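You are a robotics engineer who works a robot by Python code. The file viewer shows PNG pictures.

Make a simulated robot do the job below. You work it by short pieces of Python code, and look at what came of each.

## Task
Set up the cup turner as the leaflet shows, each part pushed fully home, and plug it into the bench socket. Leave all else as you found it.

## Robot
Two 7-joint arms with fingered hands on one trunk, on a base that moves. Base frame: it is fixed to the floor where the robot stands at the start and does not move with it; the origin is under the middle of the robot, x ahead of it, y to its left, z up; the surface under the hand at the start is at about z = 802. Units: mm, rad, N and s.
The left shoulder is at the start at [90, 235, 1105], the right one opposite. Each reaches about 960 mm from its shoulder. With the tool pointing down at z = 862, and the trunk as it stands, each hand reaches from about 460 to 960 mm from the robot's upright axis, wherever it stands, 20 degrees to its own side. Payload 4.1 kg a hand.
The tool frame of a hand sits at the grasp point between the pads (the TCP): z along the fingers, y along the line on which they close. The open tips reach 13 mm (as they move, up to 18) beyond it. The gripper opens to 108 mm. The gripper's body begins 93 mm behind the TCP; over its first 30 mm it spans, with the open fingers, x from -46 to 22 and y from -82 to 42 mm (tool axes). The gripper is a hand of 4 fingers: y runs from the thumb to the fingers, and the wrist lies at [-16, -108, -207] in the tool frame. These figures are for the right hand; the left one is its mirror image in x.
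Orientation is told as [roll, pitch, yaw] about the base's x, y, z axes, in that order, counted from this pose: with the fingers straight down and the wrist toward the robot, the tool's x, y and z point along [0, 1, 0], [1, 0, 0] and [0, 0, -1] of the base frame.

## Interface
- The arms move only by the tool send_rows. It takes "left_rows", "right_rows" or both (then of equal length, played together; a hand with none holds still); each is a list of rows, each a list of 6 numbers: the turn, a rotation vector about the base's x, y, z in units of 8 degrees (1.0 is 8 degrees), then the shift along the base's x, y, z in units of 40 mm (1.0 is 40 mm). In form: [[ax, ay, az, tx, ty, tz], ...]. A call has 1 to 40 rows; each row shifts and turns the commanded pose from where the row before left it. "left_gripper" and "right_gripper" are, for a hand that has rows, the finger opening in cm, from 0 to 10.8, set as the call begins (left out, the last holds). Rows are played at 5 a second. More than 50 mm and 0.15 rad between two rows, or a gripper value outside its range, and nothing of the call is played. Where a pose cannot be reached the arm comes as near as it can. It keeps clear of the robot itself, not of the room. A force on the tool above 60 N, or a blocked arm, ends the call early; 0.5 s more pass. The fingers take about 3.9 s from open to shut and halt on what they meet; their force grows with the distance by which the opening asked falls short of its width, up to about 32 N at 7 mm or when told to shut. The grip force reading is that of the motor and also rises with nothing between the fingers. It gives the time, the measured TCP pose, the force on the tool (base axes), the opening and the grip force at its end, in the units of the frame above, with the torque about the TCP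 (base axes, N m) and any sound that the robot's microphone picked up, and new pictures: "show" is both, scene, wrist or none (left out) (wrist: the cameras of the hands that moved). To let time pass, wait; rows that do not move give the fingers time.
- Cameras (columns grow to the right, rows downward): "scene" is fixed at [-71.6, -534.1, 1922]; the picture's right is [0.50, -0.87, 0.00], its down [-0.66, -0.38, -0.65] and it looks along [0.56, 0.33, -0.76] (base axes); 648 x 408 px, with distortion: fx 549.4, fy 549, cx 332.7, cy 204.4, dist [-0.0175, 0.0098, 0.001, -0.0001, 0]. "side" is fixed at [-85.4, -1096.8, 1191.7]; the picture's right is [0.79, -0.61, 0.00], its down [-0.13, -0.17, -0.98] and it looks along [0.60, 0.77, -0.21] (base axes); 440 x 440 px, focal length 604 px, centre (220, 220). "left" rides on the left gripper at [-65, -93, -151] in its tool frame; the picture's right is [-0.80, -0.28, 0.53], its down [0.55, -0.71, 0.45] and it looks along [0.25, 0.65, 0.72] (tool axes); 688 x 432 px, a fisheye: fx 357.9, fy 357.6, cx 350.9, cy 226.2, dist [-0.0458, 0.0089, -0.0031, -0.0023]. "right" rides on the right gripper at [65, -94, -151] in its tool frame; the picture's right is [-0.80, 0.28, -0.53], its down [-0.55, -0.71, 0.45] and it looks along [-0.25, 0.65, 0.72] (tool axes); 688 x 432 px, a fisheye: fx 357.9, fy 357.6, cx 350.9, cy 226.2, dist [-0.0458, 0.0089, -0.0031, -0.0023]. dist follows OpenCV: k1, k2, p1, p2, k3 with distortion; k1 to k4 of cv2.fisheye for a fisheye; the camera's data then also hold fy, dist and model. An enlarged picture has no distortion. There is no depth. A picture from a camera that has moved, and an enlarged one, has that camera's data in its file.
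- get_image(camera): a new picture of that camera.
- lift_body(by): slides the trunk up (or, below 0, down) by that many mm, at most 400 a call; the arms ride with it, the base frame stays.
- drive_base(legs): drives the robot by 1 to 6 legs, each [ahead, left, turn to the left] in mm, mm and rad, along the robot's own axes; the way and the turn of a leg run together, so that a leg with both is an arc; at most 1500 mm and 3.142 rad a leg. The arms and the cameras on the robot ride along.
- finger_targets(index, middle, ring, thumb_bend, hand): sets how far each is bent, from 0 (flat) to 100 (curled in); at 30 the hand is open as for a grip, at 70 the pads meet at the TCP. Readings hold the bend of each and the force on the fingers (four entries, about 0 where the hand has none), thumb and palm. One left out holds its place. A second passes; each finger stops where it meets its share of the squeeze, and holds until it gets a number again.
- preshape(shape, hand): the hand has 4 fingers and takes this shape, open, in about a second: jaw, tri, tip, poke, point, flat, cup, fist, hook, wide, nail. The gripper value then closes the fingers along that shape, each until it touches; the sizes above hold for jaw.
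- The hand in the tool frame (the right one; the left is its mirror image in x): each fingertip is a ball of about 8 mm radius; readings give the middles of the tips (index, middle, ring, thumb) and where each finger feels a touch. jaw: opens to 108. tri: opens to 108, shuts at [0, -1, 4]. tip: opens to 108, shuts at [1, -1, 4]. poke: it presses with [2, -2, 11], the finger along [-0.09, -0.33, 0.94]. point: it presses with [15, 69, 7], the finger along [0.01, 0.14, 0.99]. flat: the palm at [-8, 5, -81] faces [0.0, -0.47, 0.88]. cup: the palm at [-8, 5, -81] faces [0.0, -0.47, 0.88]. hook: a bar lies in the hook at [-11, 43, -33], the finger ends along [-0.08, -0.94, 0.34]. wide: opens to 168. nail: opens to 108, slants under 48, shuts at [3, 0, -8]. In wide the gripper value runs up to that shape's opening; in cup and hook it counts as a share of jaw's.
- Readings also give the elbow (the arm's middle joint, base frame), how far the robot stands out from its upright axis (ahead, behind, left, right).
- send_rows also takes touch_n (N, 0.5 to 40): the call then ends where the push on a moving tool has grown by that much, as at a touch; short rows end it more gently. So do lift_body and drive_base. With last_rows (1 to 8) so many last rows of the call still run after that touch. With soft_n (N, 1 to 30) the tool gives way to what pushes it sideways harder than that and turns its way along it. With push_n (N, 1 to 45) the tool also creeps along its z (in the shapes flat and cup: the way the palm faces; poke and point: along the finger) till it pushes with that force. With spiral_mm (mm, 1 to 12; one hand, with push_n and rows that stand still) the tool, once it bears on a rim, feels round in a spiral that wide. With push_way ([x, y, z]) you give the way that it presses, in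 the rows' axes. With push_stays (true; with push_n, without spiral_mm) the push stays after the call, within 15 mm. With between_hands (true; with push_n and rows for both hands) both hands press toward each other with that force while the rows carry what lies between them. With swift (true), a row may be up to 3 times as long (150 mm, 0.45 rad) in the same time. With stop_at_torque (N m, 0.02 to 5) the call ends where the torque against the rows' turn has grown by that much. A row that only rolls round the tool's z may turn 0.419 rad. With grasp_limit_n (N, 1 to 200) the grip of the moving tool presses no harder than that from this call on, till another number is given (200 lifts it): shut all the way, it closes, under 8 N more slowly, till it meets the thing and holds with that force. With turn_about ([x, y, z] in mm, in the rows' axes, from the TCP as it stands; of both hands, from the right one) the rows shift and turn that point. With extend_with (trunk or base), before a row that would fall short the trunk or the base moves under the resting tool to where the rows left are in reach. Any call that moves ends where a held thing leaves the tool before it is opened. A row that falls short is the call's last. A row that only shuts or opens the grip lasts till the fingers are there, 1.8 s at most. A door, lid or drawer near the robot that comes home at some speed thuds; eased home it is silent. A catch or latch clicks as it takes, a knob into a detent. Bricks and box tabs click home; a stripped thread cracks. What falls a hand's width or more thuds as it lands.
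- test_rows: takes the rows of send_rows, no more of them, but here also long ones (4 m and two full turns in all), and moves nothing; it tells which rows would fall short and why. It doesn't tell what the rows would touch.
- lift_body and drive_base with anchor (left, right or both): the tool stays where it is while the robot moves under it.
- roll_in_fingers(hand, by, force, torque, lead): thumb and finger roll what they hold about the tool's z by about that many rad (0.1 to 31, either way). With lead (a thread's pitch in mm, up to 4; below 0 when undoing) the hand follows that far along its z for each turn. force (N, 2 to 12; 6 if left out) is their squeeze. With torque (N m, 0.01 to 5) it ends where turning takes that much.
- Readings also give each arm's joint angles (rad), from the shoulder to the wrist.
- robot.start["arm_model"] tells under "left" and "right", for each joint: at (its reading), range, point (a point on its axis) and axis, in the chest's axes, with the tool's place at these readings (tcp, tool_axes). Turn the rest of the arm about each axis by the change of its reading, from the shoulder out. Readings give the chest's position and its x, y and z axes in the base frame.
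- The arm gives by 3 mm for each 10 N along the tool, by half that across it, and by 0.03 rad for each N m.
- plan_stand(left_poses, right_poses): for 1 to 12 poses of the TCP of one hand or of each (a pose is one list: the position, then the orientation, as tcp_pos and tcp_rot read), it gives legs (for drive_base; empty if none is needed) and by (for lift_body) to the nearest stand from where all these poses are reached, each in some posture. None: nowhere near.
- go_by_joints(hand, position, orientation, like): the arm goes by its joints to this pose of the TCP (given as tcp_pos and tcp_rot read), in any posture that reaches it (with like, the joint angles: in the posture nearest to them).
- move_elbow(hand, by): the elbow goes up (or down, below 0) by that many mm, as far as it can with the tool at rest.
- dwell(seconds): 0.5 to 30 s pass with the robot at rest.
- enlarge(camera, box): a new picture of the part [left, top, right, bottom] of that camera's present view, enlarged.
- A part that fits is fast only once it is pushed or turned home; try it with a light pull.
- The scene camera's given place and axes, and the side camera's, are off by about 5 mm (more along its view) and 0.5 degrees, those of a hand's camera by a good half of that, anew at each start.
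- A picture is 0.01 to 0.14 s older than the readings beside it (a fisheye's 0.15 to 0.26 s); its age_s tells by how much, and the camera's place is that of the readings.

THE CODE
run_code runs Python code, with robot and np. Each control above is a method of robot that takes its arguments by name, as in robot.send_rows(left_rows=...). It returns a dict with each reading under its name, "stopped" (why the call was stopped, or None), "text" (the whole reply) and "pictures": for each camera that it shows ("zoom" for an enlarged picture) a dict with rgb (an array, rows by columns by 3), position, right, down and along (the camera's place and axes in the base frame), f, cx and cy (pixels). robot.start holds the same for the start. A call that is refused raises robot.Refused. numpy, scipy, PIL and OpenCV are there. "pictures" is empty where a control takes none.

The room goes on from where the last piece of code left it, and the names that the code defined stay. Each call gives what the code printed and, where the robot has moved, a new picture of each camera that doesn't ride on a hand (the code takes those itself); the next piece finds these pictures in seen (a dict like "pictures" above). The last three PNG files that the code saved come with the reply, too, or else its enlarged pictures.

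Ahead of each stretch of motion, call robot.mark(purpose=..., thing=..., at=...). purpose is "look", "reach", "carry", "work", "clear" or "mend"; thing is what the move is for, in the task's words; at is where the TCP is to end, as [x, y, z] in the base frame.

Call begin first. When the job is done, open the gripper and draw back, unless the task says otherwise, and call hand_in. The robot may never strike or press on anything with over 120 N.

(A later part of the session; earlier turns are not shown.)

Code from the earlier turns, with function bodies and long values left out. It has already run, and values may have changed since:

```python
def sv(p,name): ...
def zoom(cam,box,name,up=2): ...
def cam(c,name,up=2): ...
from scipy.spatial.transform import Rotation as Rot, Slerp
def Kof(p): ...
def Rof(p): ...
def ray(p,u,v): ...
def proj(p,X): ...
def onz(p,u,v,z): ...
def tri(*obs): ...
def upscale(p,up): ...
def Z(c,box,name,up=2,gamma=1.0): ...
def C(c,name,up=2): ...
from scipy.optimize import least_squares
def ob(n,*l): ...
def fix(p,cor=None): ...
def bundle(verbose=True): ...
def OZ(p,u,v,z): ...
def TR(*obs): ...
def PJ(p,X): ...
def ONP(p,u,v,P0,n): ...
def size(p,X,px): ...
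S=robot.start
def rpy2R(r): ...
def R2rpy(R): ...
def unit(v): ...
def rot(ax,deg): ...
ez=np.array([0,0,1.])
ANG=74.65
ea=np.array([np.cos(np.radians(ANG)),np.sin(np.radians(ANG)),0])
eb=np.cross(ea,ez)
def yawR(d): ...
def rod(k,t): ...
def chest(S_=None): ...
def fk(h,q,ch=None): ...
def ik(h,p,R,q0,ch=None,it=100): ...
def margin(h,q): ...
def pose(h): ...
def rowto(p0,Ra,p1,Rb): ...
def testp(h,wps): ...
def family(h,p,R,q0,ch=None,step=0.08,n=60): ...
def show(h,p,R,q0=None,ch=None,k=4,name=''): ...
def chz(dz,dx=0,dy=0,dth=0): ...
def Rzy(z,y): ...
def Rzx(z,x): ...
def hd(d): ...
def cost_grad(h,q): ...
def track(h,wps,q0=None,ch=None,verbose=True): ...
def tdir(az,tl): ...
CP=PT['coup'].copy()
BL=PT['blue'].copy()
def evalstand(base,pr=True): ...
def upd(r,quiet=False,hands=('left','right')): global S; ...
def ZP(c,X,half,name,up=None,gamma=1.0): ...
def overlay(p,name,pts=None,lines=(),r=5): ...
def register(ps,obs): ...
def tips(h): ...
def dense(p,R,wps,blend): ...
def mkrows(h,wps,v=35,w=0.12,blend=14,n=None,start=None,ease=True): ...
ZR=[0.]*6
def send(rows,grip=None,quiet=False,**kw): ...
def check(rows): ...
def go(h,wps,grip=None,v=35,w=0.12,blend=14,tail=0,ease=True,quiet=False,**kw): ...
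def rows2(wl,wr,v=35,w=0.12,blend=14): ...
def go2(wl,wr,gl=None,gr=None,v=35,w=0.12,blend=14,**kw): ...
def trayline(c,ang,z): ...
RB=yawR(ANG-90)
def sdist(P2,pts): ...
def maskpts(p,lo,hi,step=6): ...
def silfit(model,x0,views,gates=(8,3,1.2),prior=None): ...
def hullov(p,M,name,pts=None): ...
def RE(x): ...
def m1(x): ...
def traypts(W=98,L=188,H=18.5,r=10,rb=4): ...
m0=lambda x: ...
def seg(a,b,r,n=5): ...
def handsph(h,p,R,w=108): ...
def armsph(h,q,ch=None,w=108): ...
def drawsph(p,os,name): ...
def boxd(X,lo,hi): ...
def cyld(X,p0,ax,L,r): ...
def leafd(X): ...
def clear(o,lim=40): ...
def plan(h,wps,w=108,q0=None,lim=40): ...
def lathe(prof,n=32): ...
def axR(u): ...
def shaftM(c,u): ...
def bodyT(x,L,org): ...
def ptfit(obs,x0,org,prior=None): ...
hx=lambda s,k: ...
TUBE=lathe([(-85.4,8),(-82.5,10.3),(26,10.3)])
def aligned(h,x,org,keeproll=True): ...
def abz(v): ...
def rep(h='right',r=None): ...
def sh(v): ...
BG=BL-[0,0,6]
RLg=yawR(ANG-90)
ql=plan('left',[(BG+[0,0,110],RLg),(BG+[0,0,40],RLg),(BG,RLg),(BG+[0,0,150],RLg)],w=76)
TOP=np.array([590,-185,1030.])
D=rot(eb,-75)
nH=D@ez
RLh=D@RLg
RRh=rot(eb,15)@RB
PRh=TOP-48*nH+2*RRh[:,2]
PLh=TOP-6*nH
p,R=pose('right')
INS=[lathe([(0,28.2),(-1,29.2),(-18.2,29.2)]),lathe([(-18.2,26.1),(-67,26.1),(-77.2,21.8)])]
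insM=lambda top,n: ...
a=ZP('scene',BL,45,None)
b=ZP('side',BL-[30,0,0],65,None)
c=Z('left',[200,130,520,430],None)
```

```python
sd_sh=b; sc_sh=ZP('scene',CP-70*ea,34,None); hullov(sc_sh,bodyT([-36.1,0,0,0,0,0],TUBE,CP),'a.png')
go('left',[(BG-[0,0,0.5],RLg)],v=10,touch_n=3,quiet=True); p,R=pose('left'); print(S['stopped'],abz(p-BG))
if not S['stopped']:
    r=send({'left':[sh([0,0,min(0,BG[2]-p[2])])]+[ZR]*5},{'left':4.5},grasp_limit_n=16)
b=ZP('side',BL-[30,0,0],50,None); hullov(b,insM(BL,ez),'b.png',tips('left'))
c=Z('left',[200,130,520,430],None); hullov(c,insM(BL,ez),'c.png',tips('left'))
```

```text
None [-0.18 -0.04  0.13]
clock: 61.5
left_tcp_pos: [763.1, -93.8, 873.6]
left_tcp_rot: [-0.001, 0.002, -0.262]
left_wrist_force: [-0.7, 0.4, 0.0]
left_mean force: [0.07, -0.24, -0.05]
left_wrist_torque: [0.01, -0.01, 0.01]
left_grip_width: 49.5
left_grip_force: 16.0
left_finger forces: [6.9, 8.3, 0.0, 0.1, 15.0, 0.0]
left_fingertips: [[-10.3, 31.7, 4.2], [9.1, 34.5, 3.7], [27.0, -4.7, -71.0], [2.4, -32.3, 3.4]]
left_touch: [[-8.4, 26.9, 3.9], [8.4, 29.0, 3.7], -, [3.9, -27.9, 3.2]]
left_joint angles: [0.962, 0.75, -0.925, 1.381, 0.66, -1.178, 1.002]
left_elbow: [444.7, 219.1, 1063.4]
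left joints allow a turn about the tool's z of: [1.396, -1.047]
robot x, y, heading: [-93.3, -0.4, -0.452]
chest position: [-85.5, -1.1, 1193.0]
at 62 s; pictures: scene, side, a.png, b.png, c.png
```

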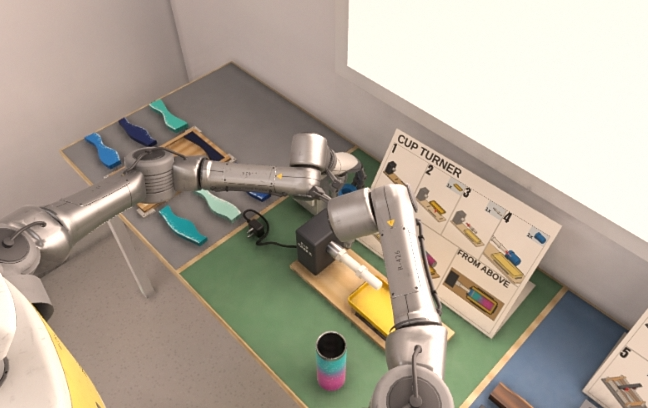

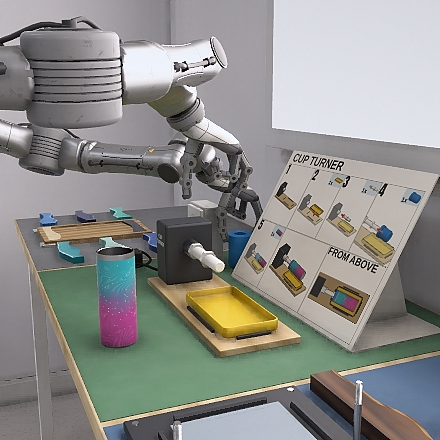

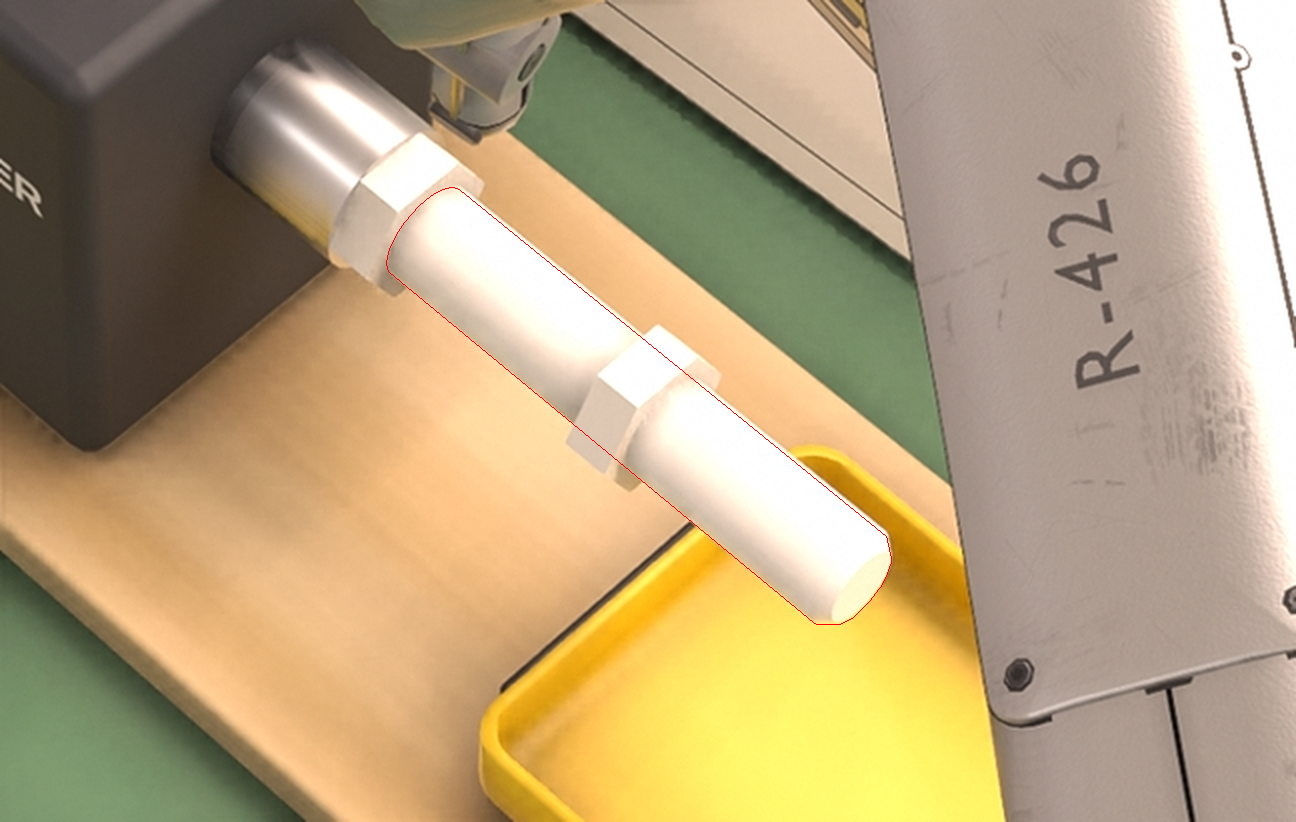

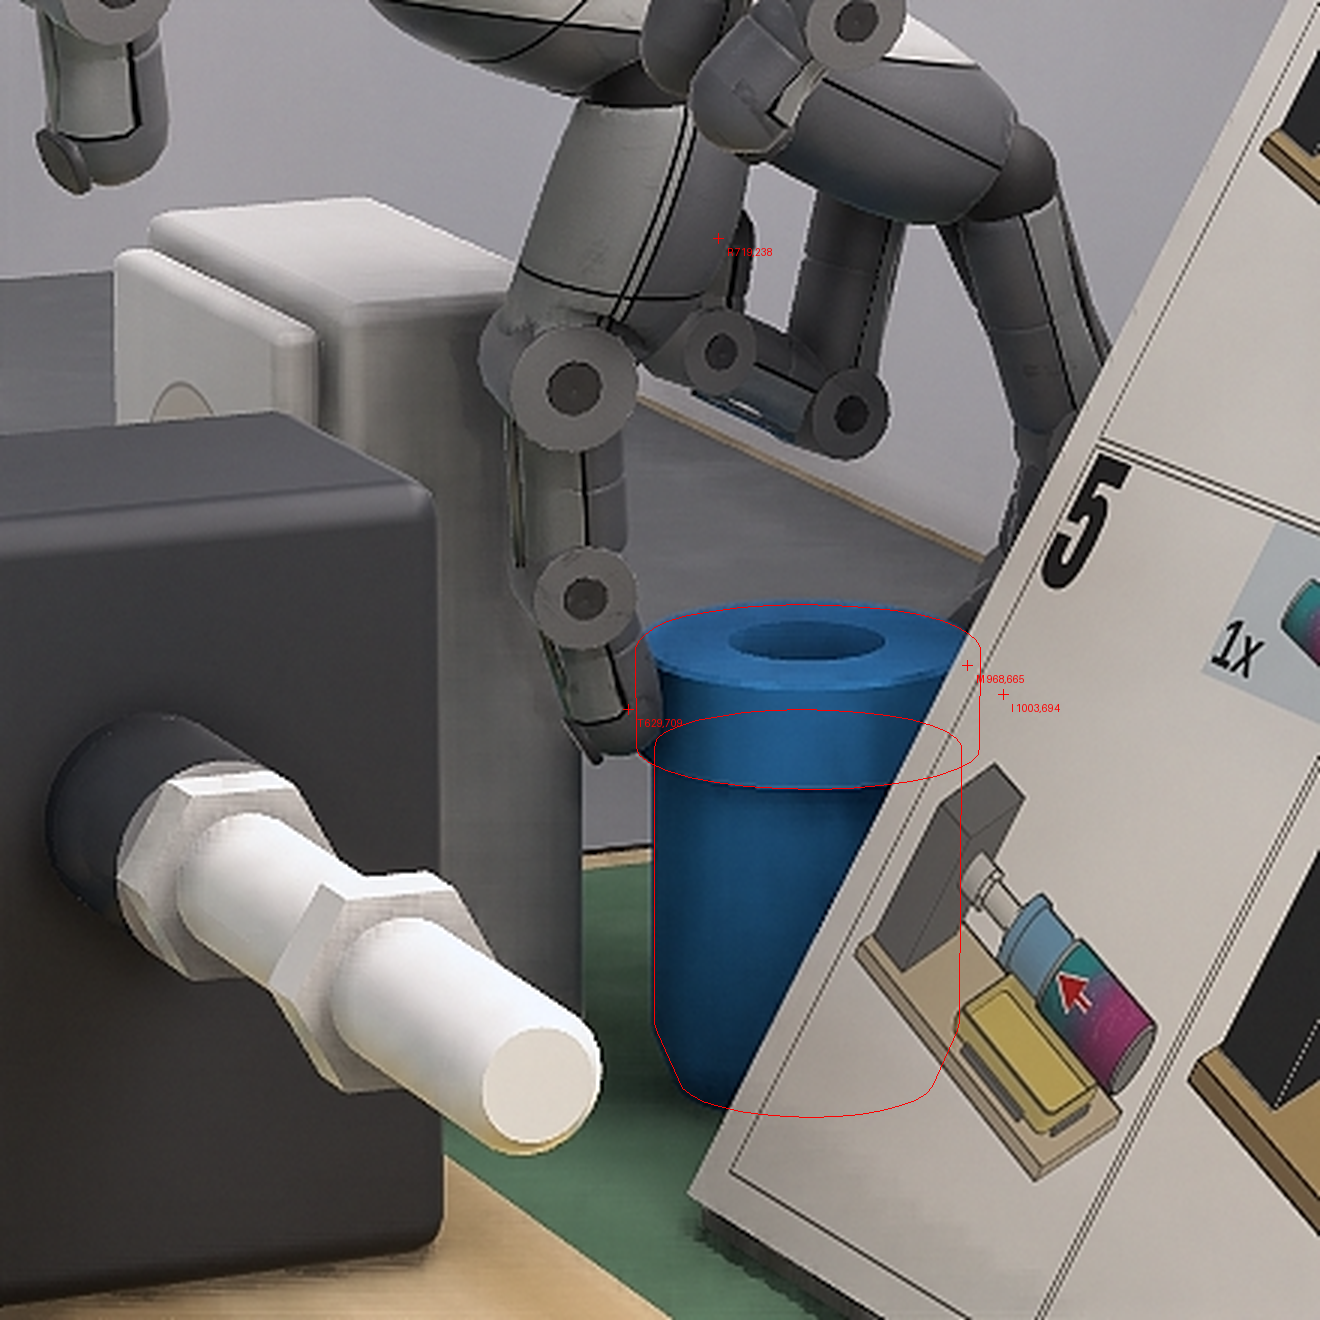

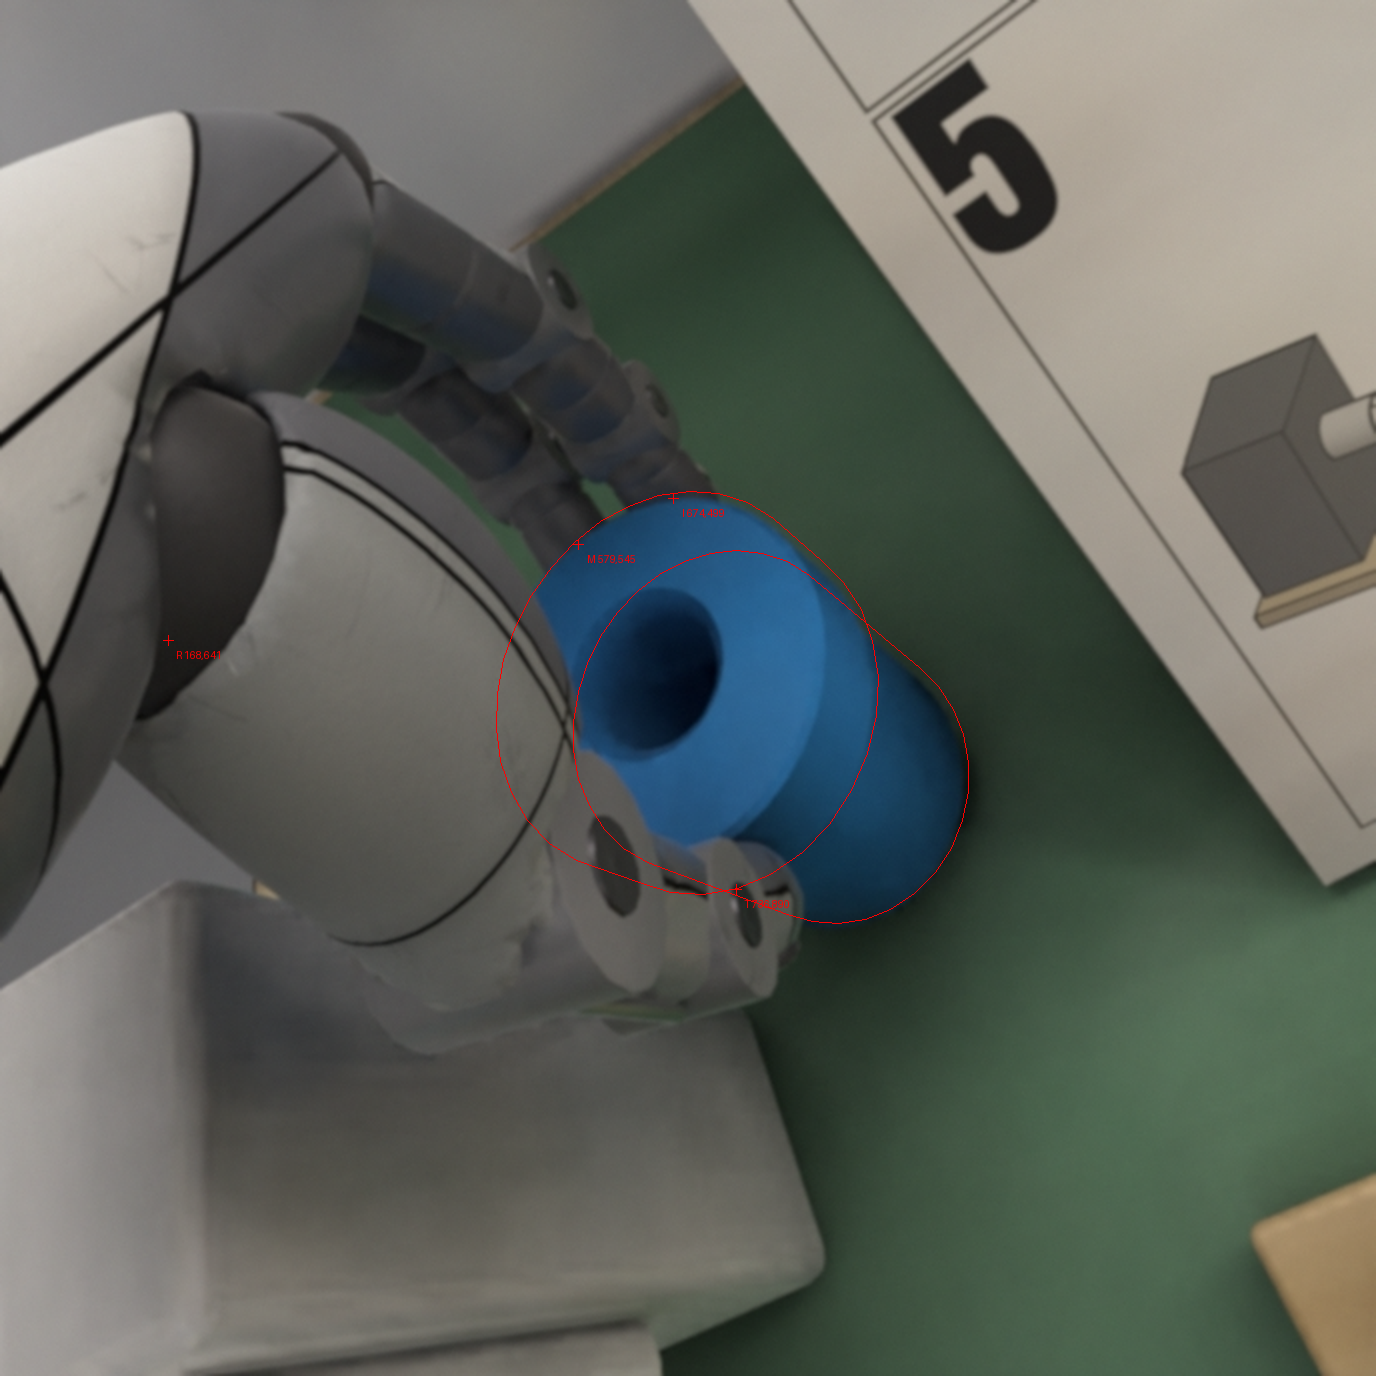

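```python
def between(o1,o2):
    b=(1e9,)
    for k1,A in o1.items():
        A=np.array(A)
        for k2,B in o2.items():
            B=np.array(B); d=(np.linalg.norm(A[:,None,:3]-B[None,:,:3],axis=2)-A[:,None,3]-B[None,:,3]).min()
            if d<b[0]: b=(round(float(d)),k1,k2)
    return b
def sweep(h,W,w,held=None,blend=14,step=40,lim=30):
    p,R=pose(h); P,Q=dense(p,R,W,blend); idx=list(range(step,len(P),step))+[len(P)-1]; wp=[(P[i],Rot.from_quat(Q[i]).as_matrix()) for i in idx]
    qs,wv,mm=track(h,wp,verbose=False); oh='left' if h=='right' else 'right'; oo=armsph(oh,S[oh+'_joint angles'],w=S[oh+'_grip_width']); worst=1e9
    print('err %.3f margin %.2f'%(wv,mm))
    for (pi,Ri),q in zip(wp,qs):
        o=armsph(h,q,w=w)
        if held is not None: o['held']=[np.r_[pi+Ri@s[:3],s[3]] for s in held]
        bt=between(o,oo); print(pi.round(),'m %.2f'%margin(h,q),'elb',fk(h,q)[2][3].round(),clear(o,lim),'| other',bt if bt[0]<60 else '')
p,R=pose('left')
W=[(p+[0,0,70],R),(p+[-25,5,150],R),(PLh+125*nH+15*eb,rot(eb,-60)@RLg),(PLh+90*nH,RLh),(PLh+58*nH,RLh)]
sweep('left',W,52,seg([0,0,15],[0,0,52],33,3))
```

```text
err 0.000 margin 0.51
[763. -94. 914.] m 0.78 elb [ 455.  218. 1083.] table-held 27, socket-held 10, leaf-held 30 | other 
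[760. -93. 953.] m 0.71 elb [ 460.  222. 1101.] socket-held 8, leaf-held 30 | other 
[748. -91. 992.] m 0.63 elb [ 463.  230. 1119.] socket-held 5 | other 
[ 736.  -89. 1022.] m 0.59 elb [ 464.  240. 1130.] socket-held 19 | other 
[ 723.  -87. 1029.] m 0.64 elb [ 458.  263. 1123.]  | other 
[ 709.  -86. 1034.] m 0.70 elb [ 449.  285. 1112.]  | other 
[ 696.  -84. 1039.] m 0.73 elb [ 438.  306. 1100.]  | other 
[ 683.  -83. 1043.] m 0.68 elb [ 426.  326. 1087.]  | other 
[ 670.  -82. 1048.] m 0.63 elb [ 413.  342. 1072.]  | other 
[ 657.  -80. 1053.] m 0.59 elb [ 398.  356. 1055.]  | other 
[ 643.  -79. 1058.] m 0.55 elb [ 382.  368. 1037.]  | other 
[ 631.  -84. 1059.] m 0.52 elb [ 367.  370. 1014.]  | other 
[ 619.  -98. 1054.] m 0.51 elb [352. 361. 985.]  | other (47, 'held', 'fingers')
[ 607. -122. 1047.] m 0.51 elb [344. 341. 960.]  | other (26, 'held', 'fingers')
[ 603. -137. 1043.] m 0.51 elb [344. 328. 952.]  | other (15, 'held', 'fingers')
at 62 s; pictures: none, as the robot has not moved
```

```python
robot.mark(purpose='carry',thing='blue insert',at=[float(x) for x in PLh])
W=[(p+[0,0,110]-2*ea,R),(p+[-12,0,155],R),(PLh+125*nH+15*eb,rot(eb,-60)@RLg),(PLh+90*nH,RLh),(PLh+58*nH,RLh)]
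go('left',W,v=28,w=0.11,blend=14)
p,R=pose('left'); top=p-5.6*R[:,2]; n=-R[:,2]
a=ZP('scene',top-50*n,55,None); hullov(a,insM(top,n),'a.png',tips('right'))
b=ZP('side',top-50*n,65,None); hullov(b,insM(top,n),'b.png',tips('right'))
c=Z('right',[120,100,480,430],None); hullov(c,insM(top,n),'c.png',tips('right'))
```

```text
clock: 66.0
left_tcp_pos: [603.0, -135.4, 1043.7]
left_tcp_rot: [-1.307, 0.001, -0.263]
left_wrist_force: [0.0, 0.1, 0.2]
left_wrist_torque: [0.02, -0.01, 0.0]
left_grip_width: 48.5
left_grip_force: 15.9
left_finger forces: [6.4, 7.9, 0.0, 0.0, 14.2, 0.0]
left_fingertips: [[-10.3, 31.7, 4.2], [9.7, 32.6, 4.3], [27.0, -4.7, -71.0], [3.9, -33.3, 2.5]]
left_touch: [[-8.1, 27.4, 3.7], [9.5, 28.3, 4.7], -, [4.0, -28.2, 2.5]]
left_joint angles: [0.419, 0.738, -0.258, 2.021, 1.005, -0.709, 1.36]
left_elbow: [339.7, 325.0, 946.4]
left joints allow a turn about the tool's z of: [0.349, -2.269]
robot x, y, heading: [-93.3, -0.4, -0.452]
chest position: [-87.2, 0.2, 1192.6]
at 66 s; pictures: scene, side, a.png, b.png, c.png
```

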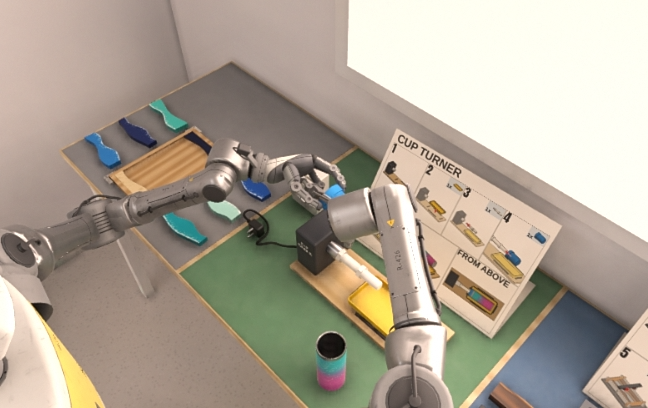

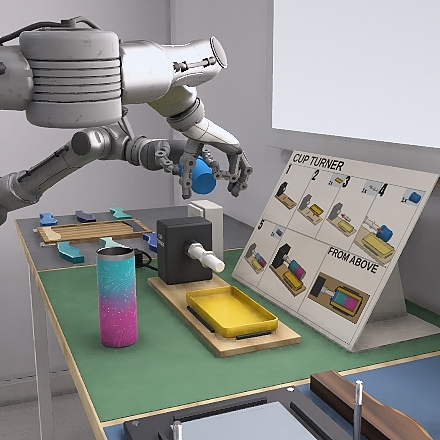

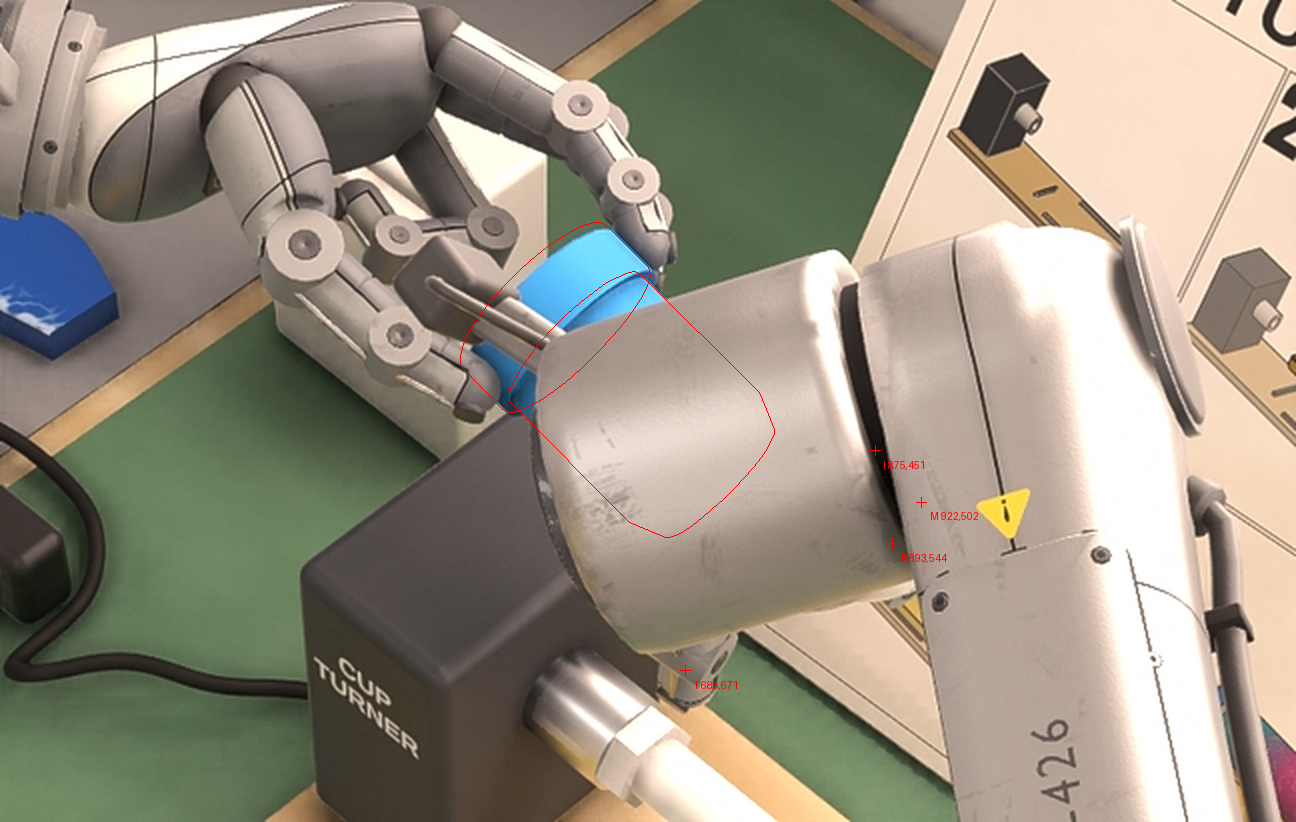

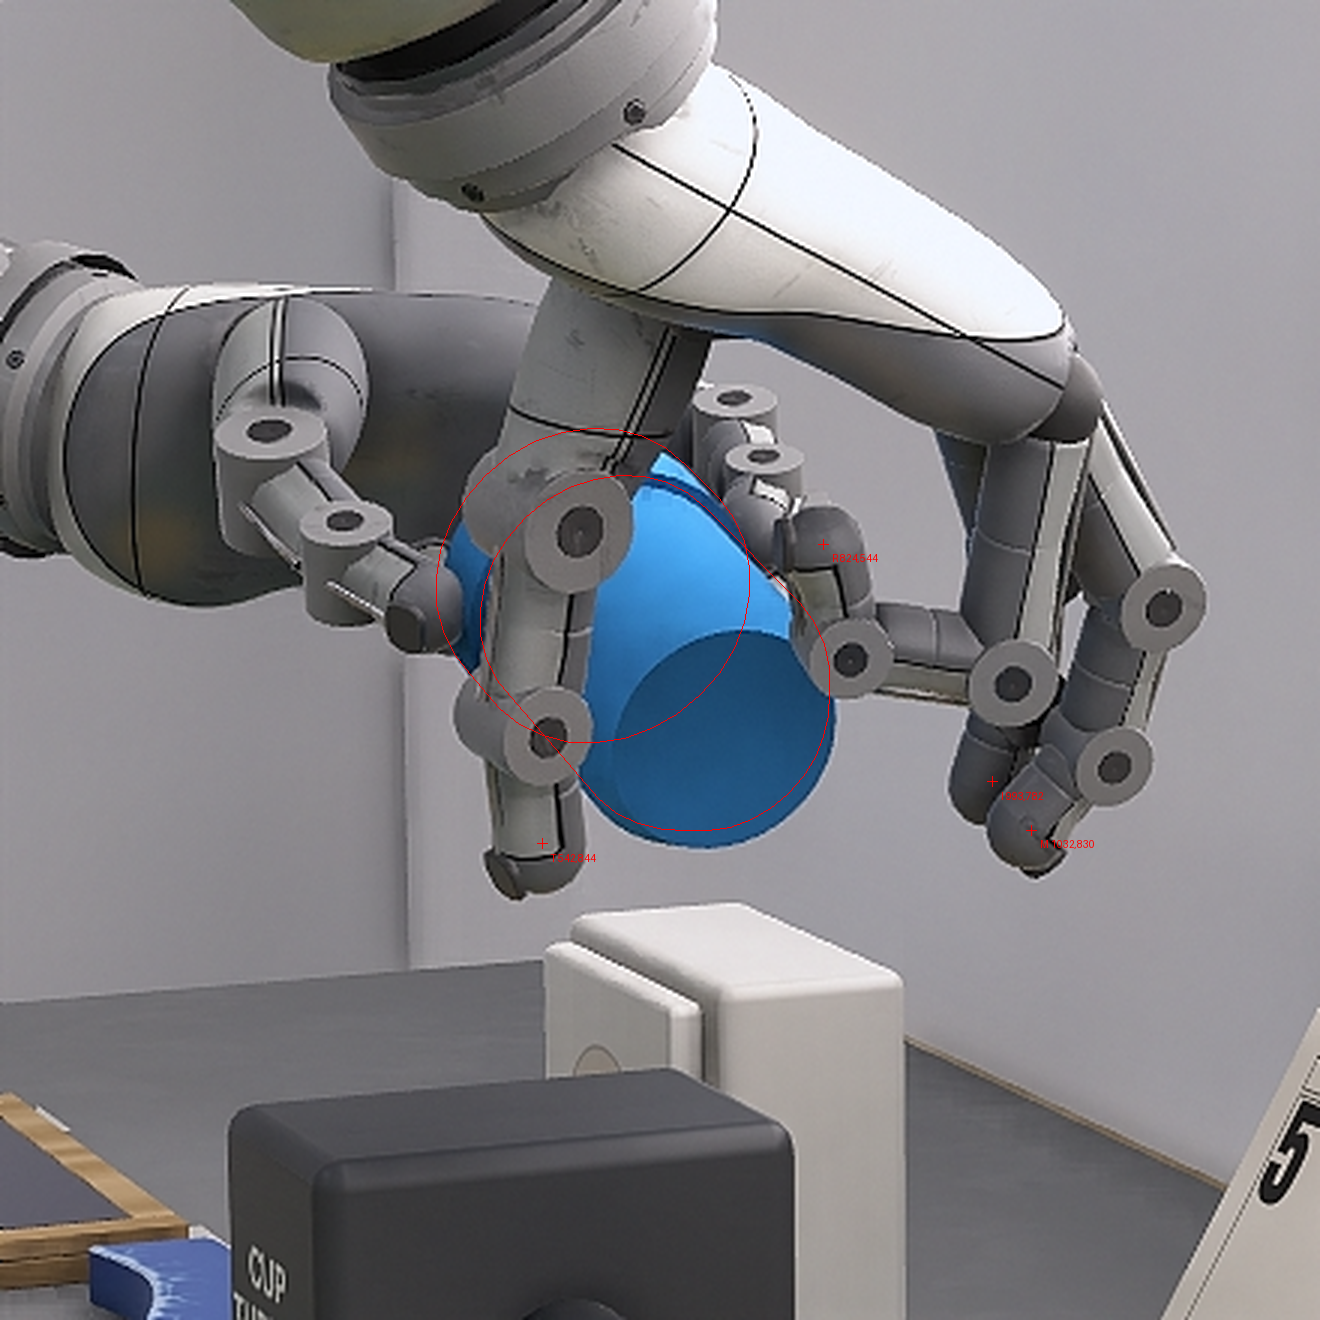

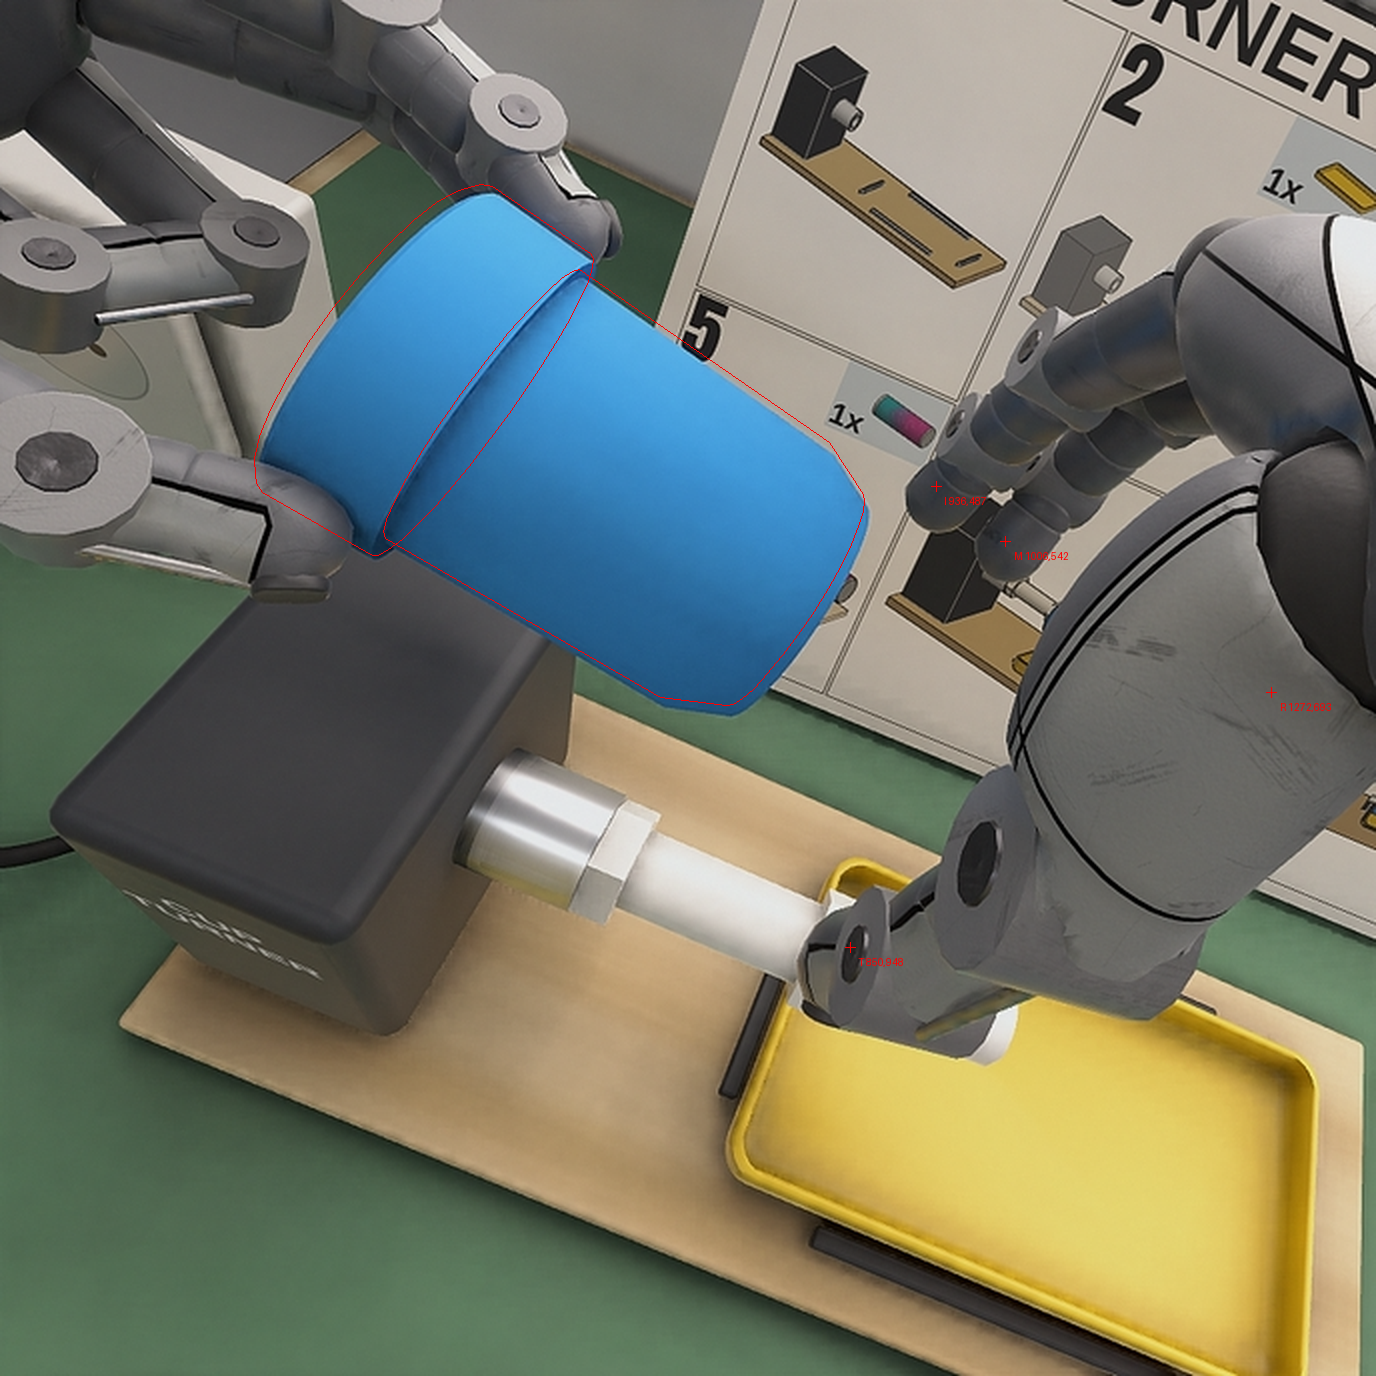

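```python
BLU=((98,130,35),(112,255,255))
def silfitU(model,x0,views,gates=(6,2.5,1.0),prior=None):
    x=np.array(x0,float); V=[(fix(p),np.array(P,float)) for p,P in views]
    def res(x):
        Ms=model(x); return [np.min([sdist(proj(q,M),P) for M in Ms],0)*((Ms[0].mean(0)-q['position'])@q['along'])/q['f'] for q,P in V]
    for g in gates:
        keep=[np.abs(r)<g for r in res(x)]
        s=least_squares(lambda d:np.concatenate([r[k] for r,k in zip(res(x+d-100),keep)]+([np.array(prior(x+d-100))] if prior else [])),np.full(len(x),100.),loss='soft_l1',f_scale=0.3,diff_step=2e-4); x=x+s.x-100
    print('fit',[(int(k.sum()),len(k),round(float(np.std(r[k])),2) if k.any() else 0) for r,k in zip(res(x),keep)]); return x
A=axR(n)
def mI(x): return insM(top+x[:3],unit(n+np.radians(x[3])*A[:,1]+np.radians(x[4])*A[:,2]))
x=silfitU(mI,[0,-1,-2,0,0],[(v_,maskpts(v_,*BLU,step=10)) for v_ in (a,b,c)],gates=(3,1.5,0.8)); print(x)
top1=top+x[:3]; n1=unit(n+np.radians(x[3])*A[:,1]+np.radians(x[4])*A[:,2])
pr,Rr=pose('right'); print('top in right tool',(top1-pr)@Rr,'n',n1@Rr)
def minrot(u,v):
    ax=np.cross(u,v); s=np.linalg.norm(ax); return np.eye(3) if s<1e-9 else Rot.from_rotvec(ax/s*np.arctan2(s,u@v)).as_matrix()
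Dd=minrot(n1,Rr[:,0]); tgt=pr+Rr@[47,0,1.5]; pl=tgt+Dd@(p-top1); Rl=Dd@R
go('left',[(pl+45*Rr[:,0],Rl),(pl,Rl)],v=12,blend=3,touch_n=3)
b=ZP('side',pr,60,None); hullov(b,insM(tgt,Rr[:,0]),'b.png',tips('right'))
c=Z('right',[200,130,480,430],None); hullov(c,insM(tgt,Rr[:,0]),'c.png',tips('right'))
```

```text
fit [(8, 106, 0.34), (56, 133, 0.39), (113, 148, 0.26)]
[ 0.91 -0.14 -2.56 -0.33  0.31]
top in right tool [106.27   0.22  -0.81] n [ 1.    0.01 -0.01]
clock: 69.0
left_tcp_pos: [588.8, -191.0, 1027.2]
left_tcp_rot: [-1.315, -0.004, -0.264]
left_wrist_force: [0.0, 0.6, 0.2]
left_wrist_torque: [-0.01, -0.01, 0.0]
left_grip_width: 49.4
left_grip_force: 16.0
left_finger forces: [6.6, 7.9, 0.0, 0.0, 14.4, 0.1]
left_fingertips: [[-10.3, 31.7, 4.2], [9.7, 32.6, 4.3], [27.0, -4.7, -71.0], [3.9, -33.3, 2.5]]
left_touch: [[-7.8, 26.2, 4.4], [8.9, 28.0, 4.3], -, [3.7, -28.0, 3.4]]
left_joint angles: [0.452, 0.595, -0.326, 1.986, 0.836, -0.726, 1.401]
left_elbow: [334.4, 272.7, 919.2]
left joints allow a turn about the tool's z of: [0.524, -2.094]
robot x, y, heading: [-93.3, -0.4, -0.452]
chest position: [-87.3, -0.2, 1192.6]
at 69 s; pictures: scene, side, b.png, c.png
```

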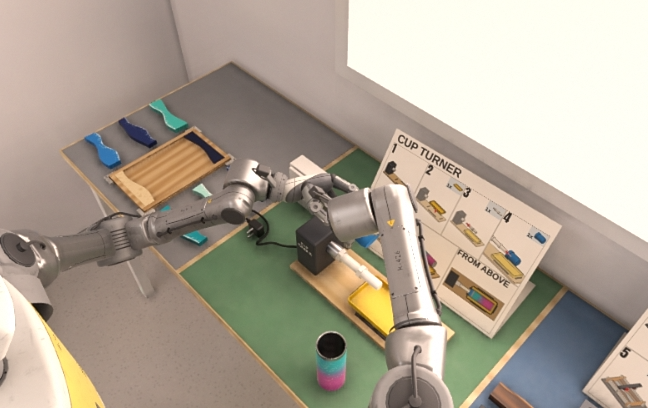

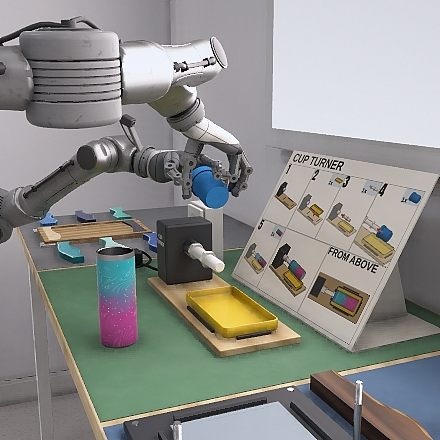

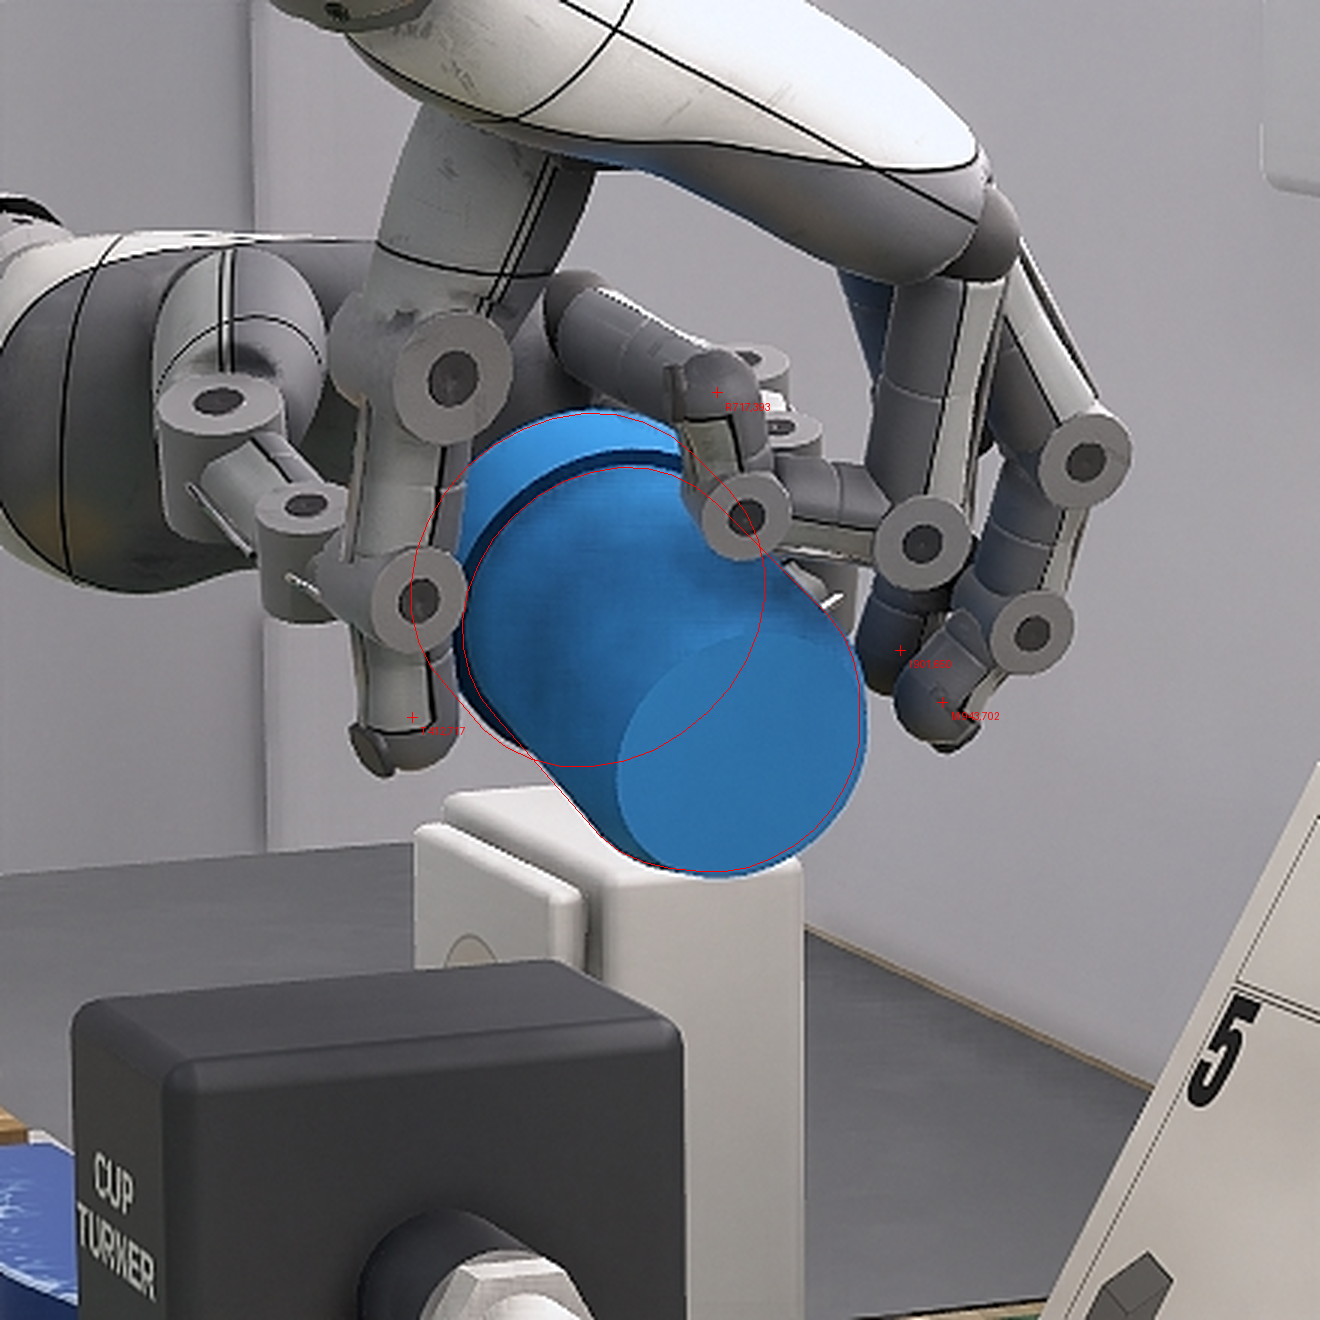

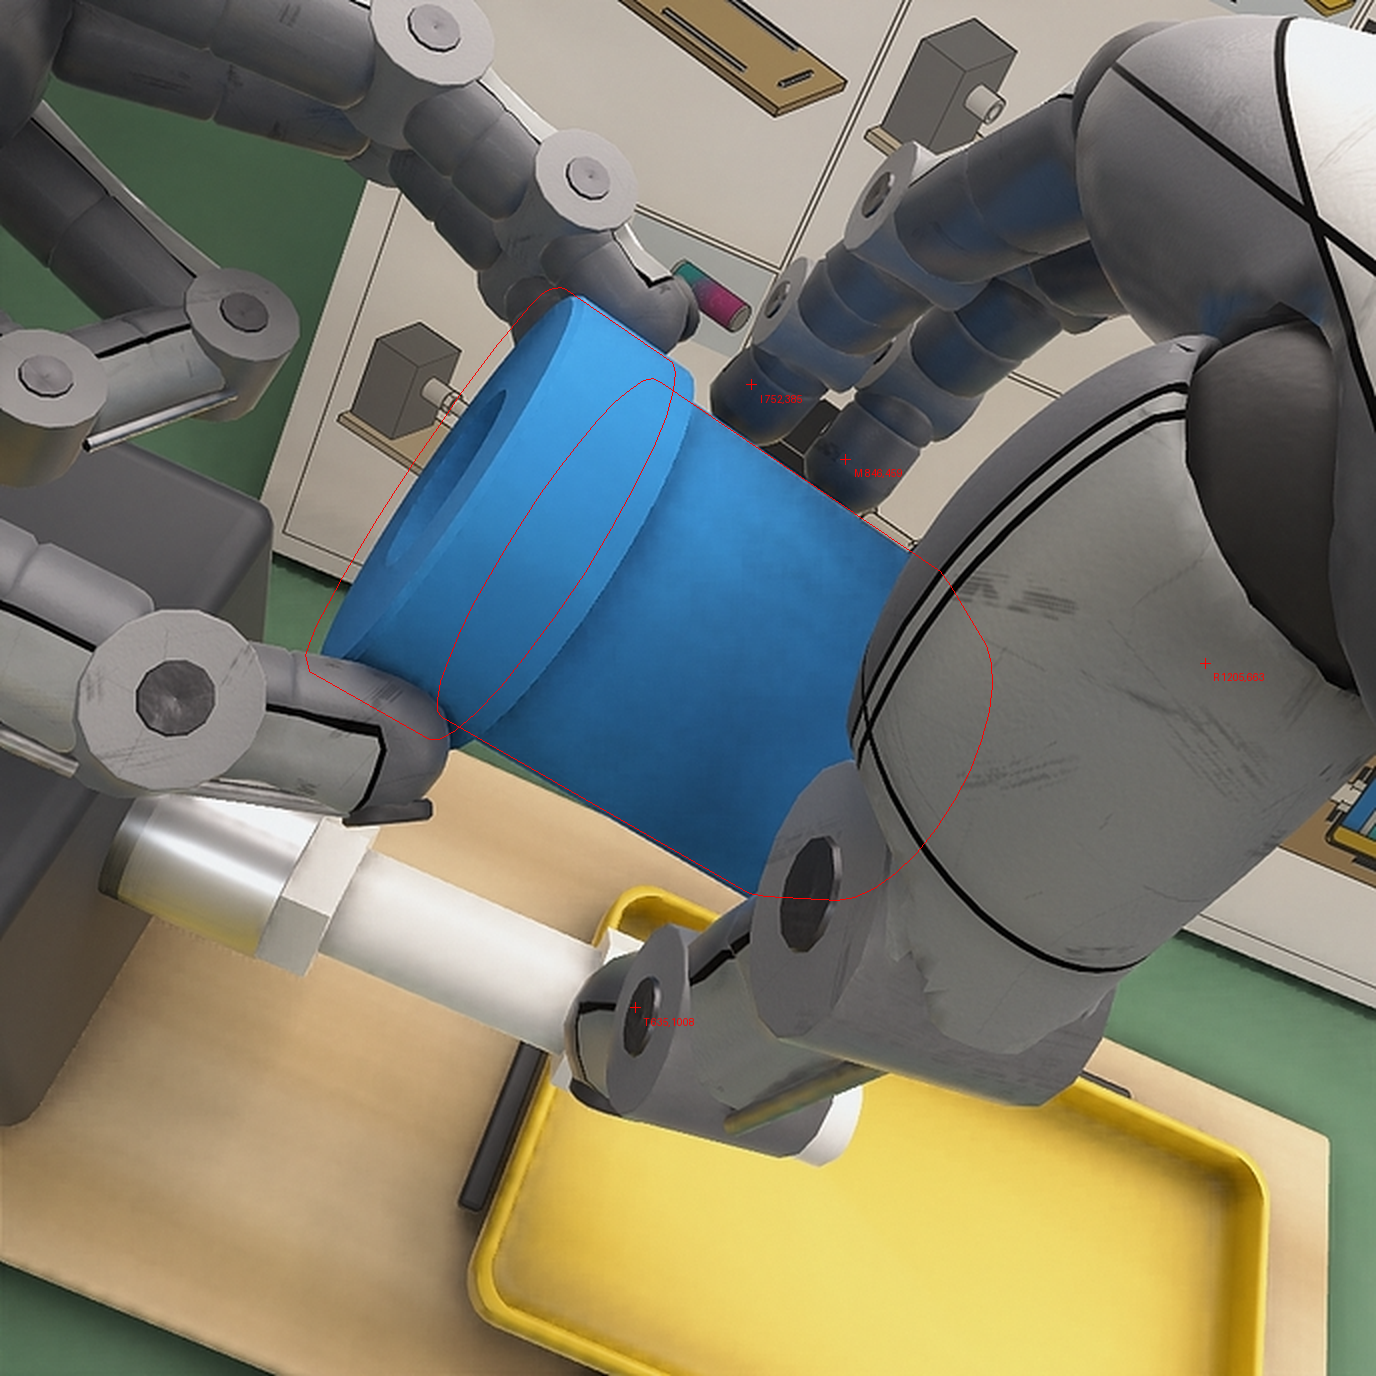

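```python
robot.mark(purpose='reach',thing='blue insert',at=[float(x) for x in pr])
r=send({'right':[ZR]*7},{'right':3.8},grasp_limit_n=26); print(S['left_finger forces'],S['left_wrist_force'],S['left_wrist_torque'])
b=ZP('side',pr,60,None); hullov(b,insM(tgt,Rr[:,0]),'b.png',tips('right'))
```

```text
clock: 71.7
right_tcp_pos: [578.6, -229.7, 1014.6]
right_tcp_rot: [0.258, 0.0, -0.263]
right_wrist_force: [1.8, -1.0, -0.2]
right_mean force: [0.92, -0.6, 0.06]
right_wrist_torque: [0.01, 0.01, -0.01]
right_grip_width: 42.9
right_grip_force: 19.9
right_finger forces: [9.6, 9.8, 0.0, 0.0, 17.6, 0.1]
right_fingertips: [[9.5, 30.7, 3.9], [-9.9, 30.8, 5.2], [-26.6, -4.1, -70.8], [-3.7, -31.3, 2.9]]
right_touch: [[9.8, 26.0, 4.3], [-10.7, 26.8, 4.2], -, [-2.8, -25.2, 2.7]]
right_joint angles: [1.473, 0.567, -1.159, 1.349, -1.995, 1.084, -2.093]
right_elbow: [196.1, -482.0, 1208.3]
right joints allow a turn about the tool's z of: [1.745, -0.524]
robot x, y, heading: [-93.3, -0.4, -0.452]
chest position: [-87.3, -0.1, 1192.6]
[6.5, 7.5, 0.1, 0.0, 15.4, 0.0] [-1.0, 1.1, 0.5] [-0.01, 0.0, -0.03]
at 72 s; pictures: scene, side, b.png
```

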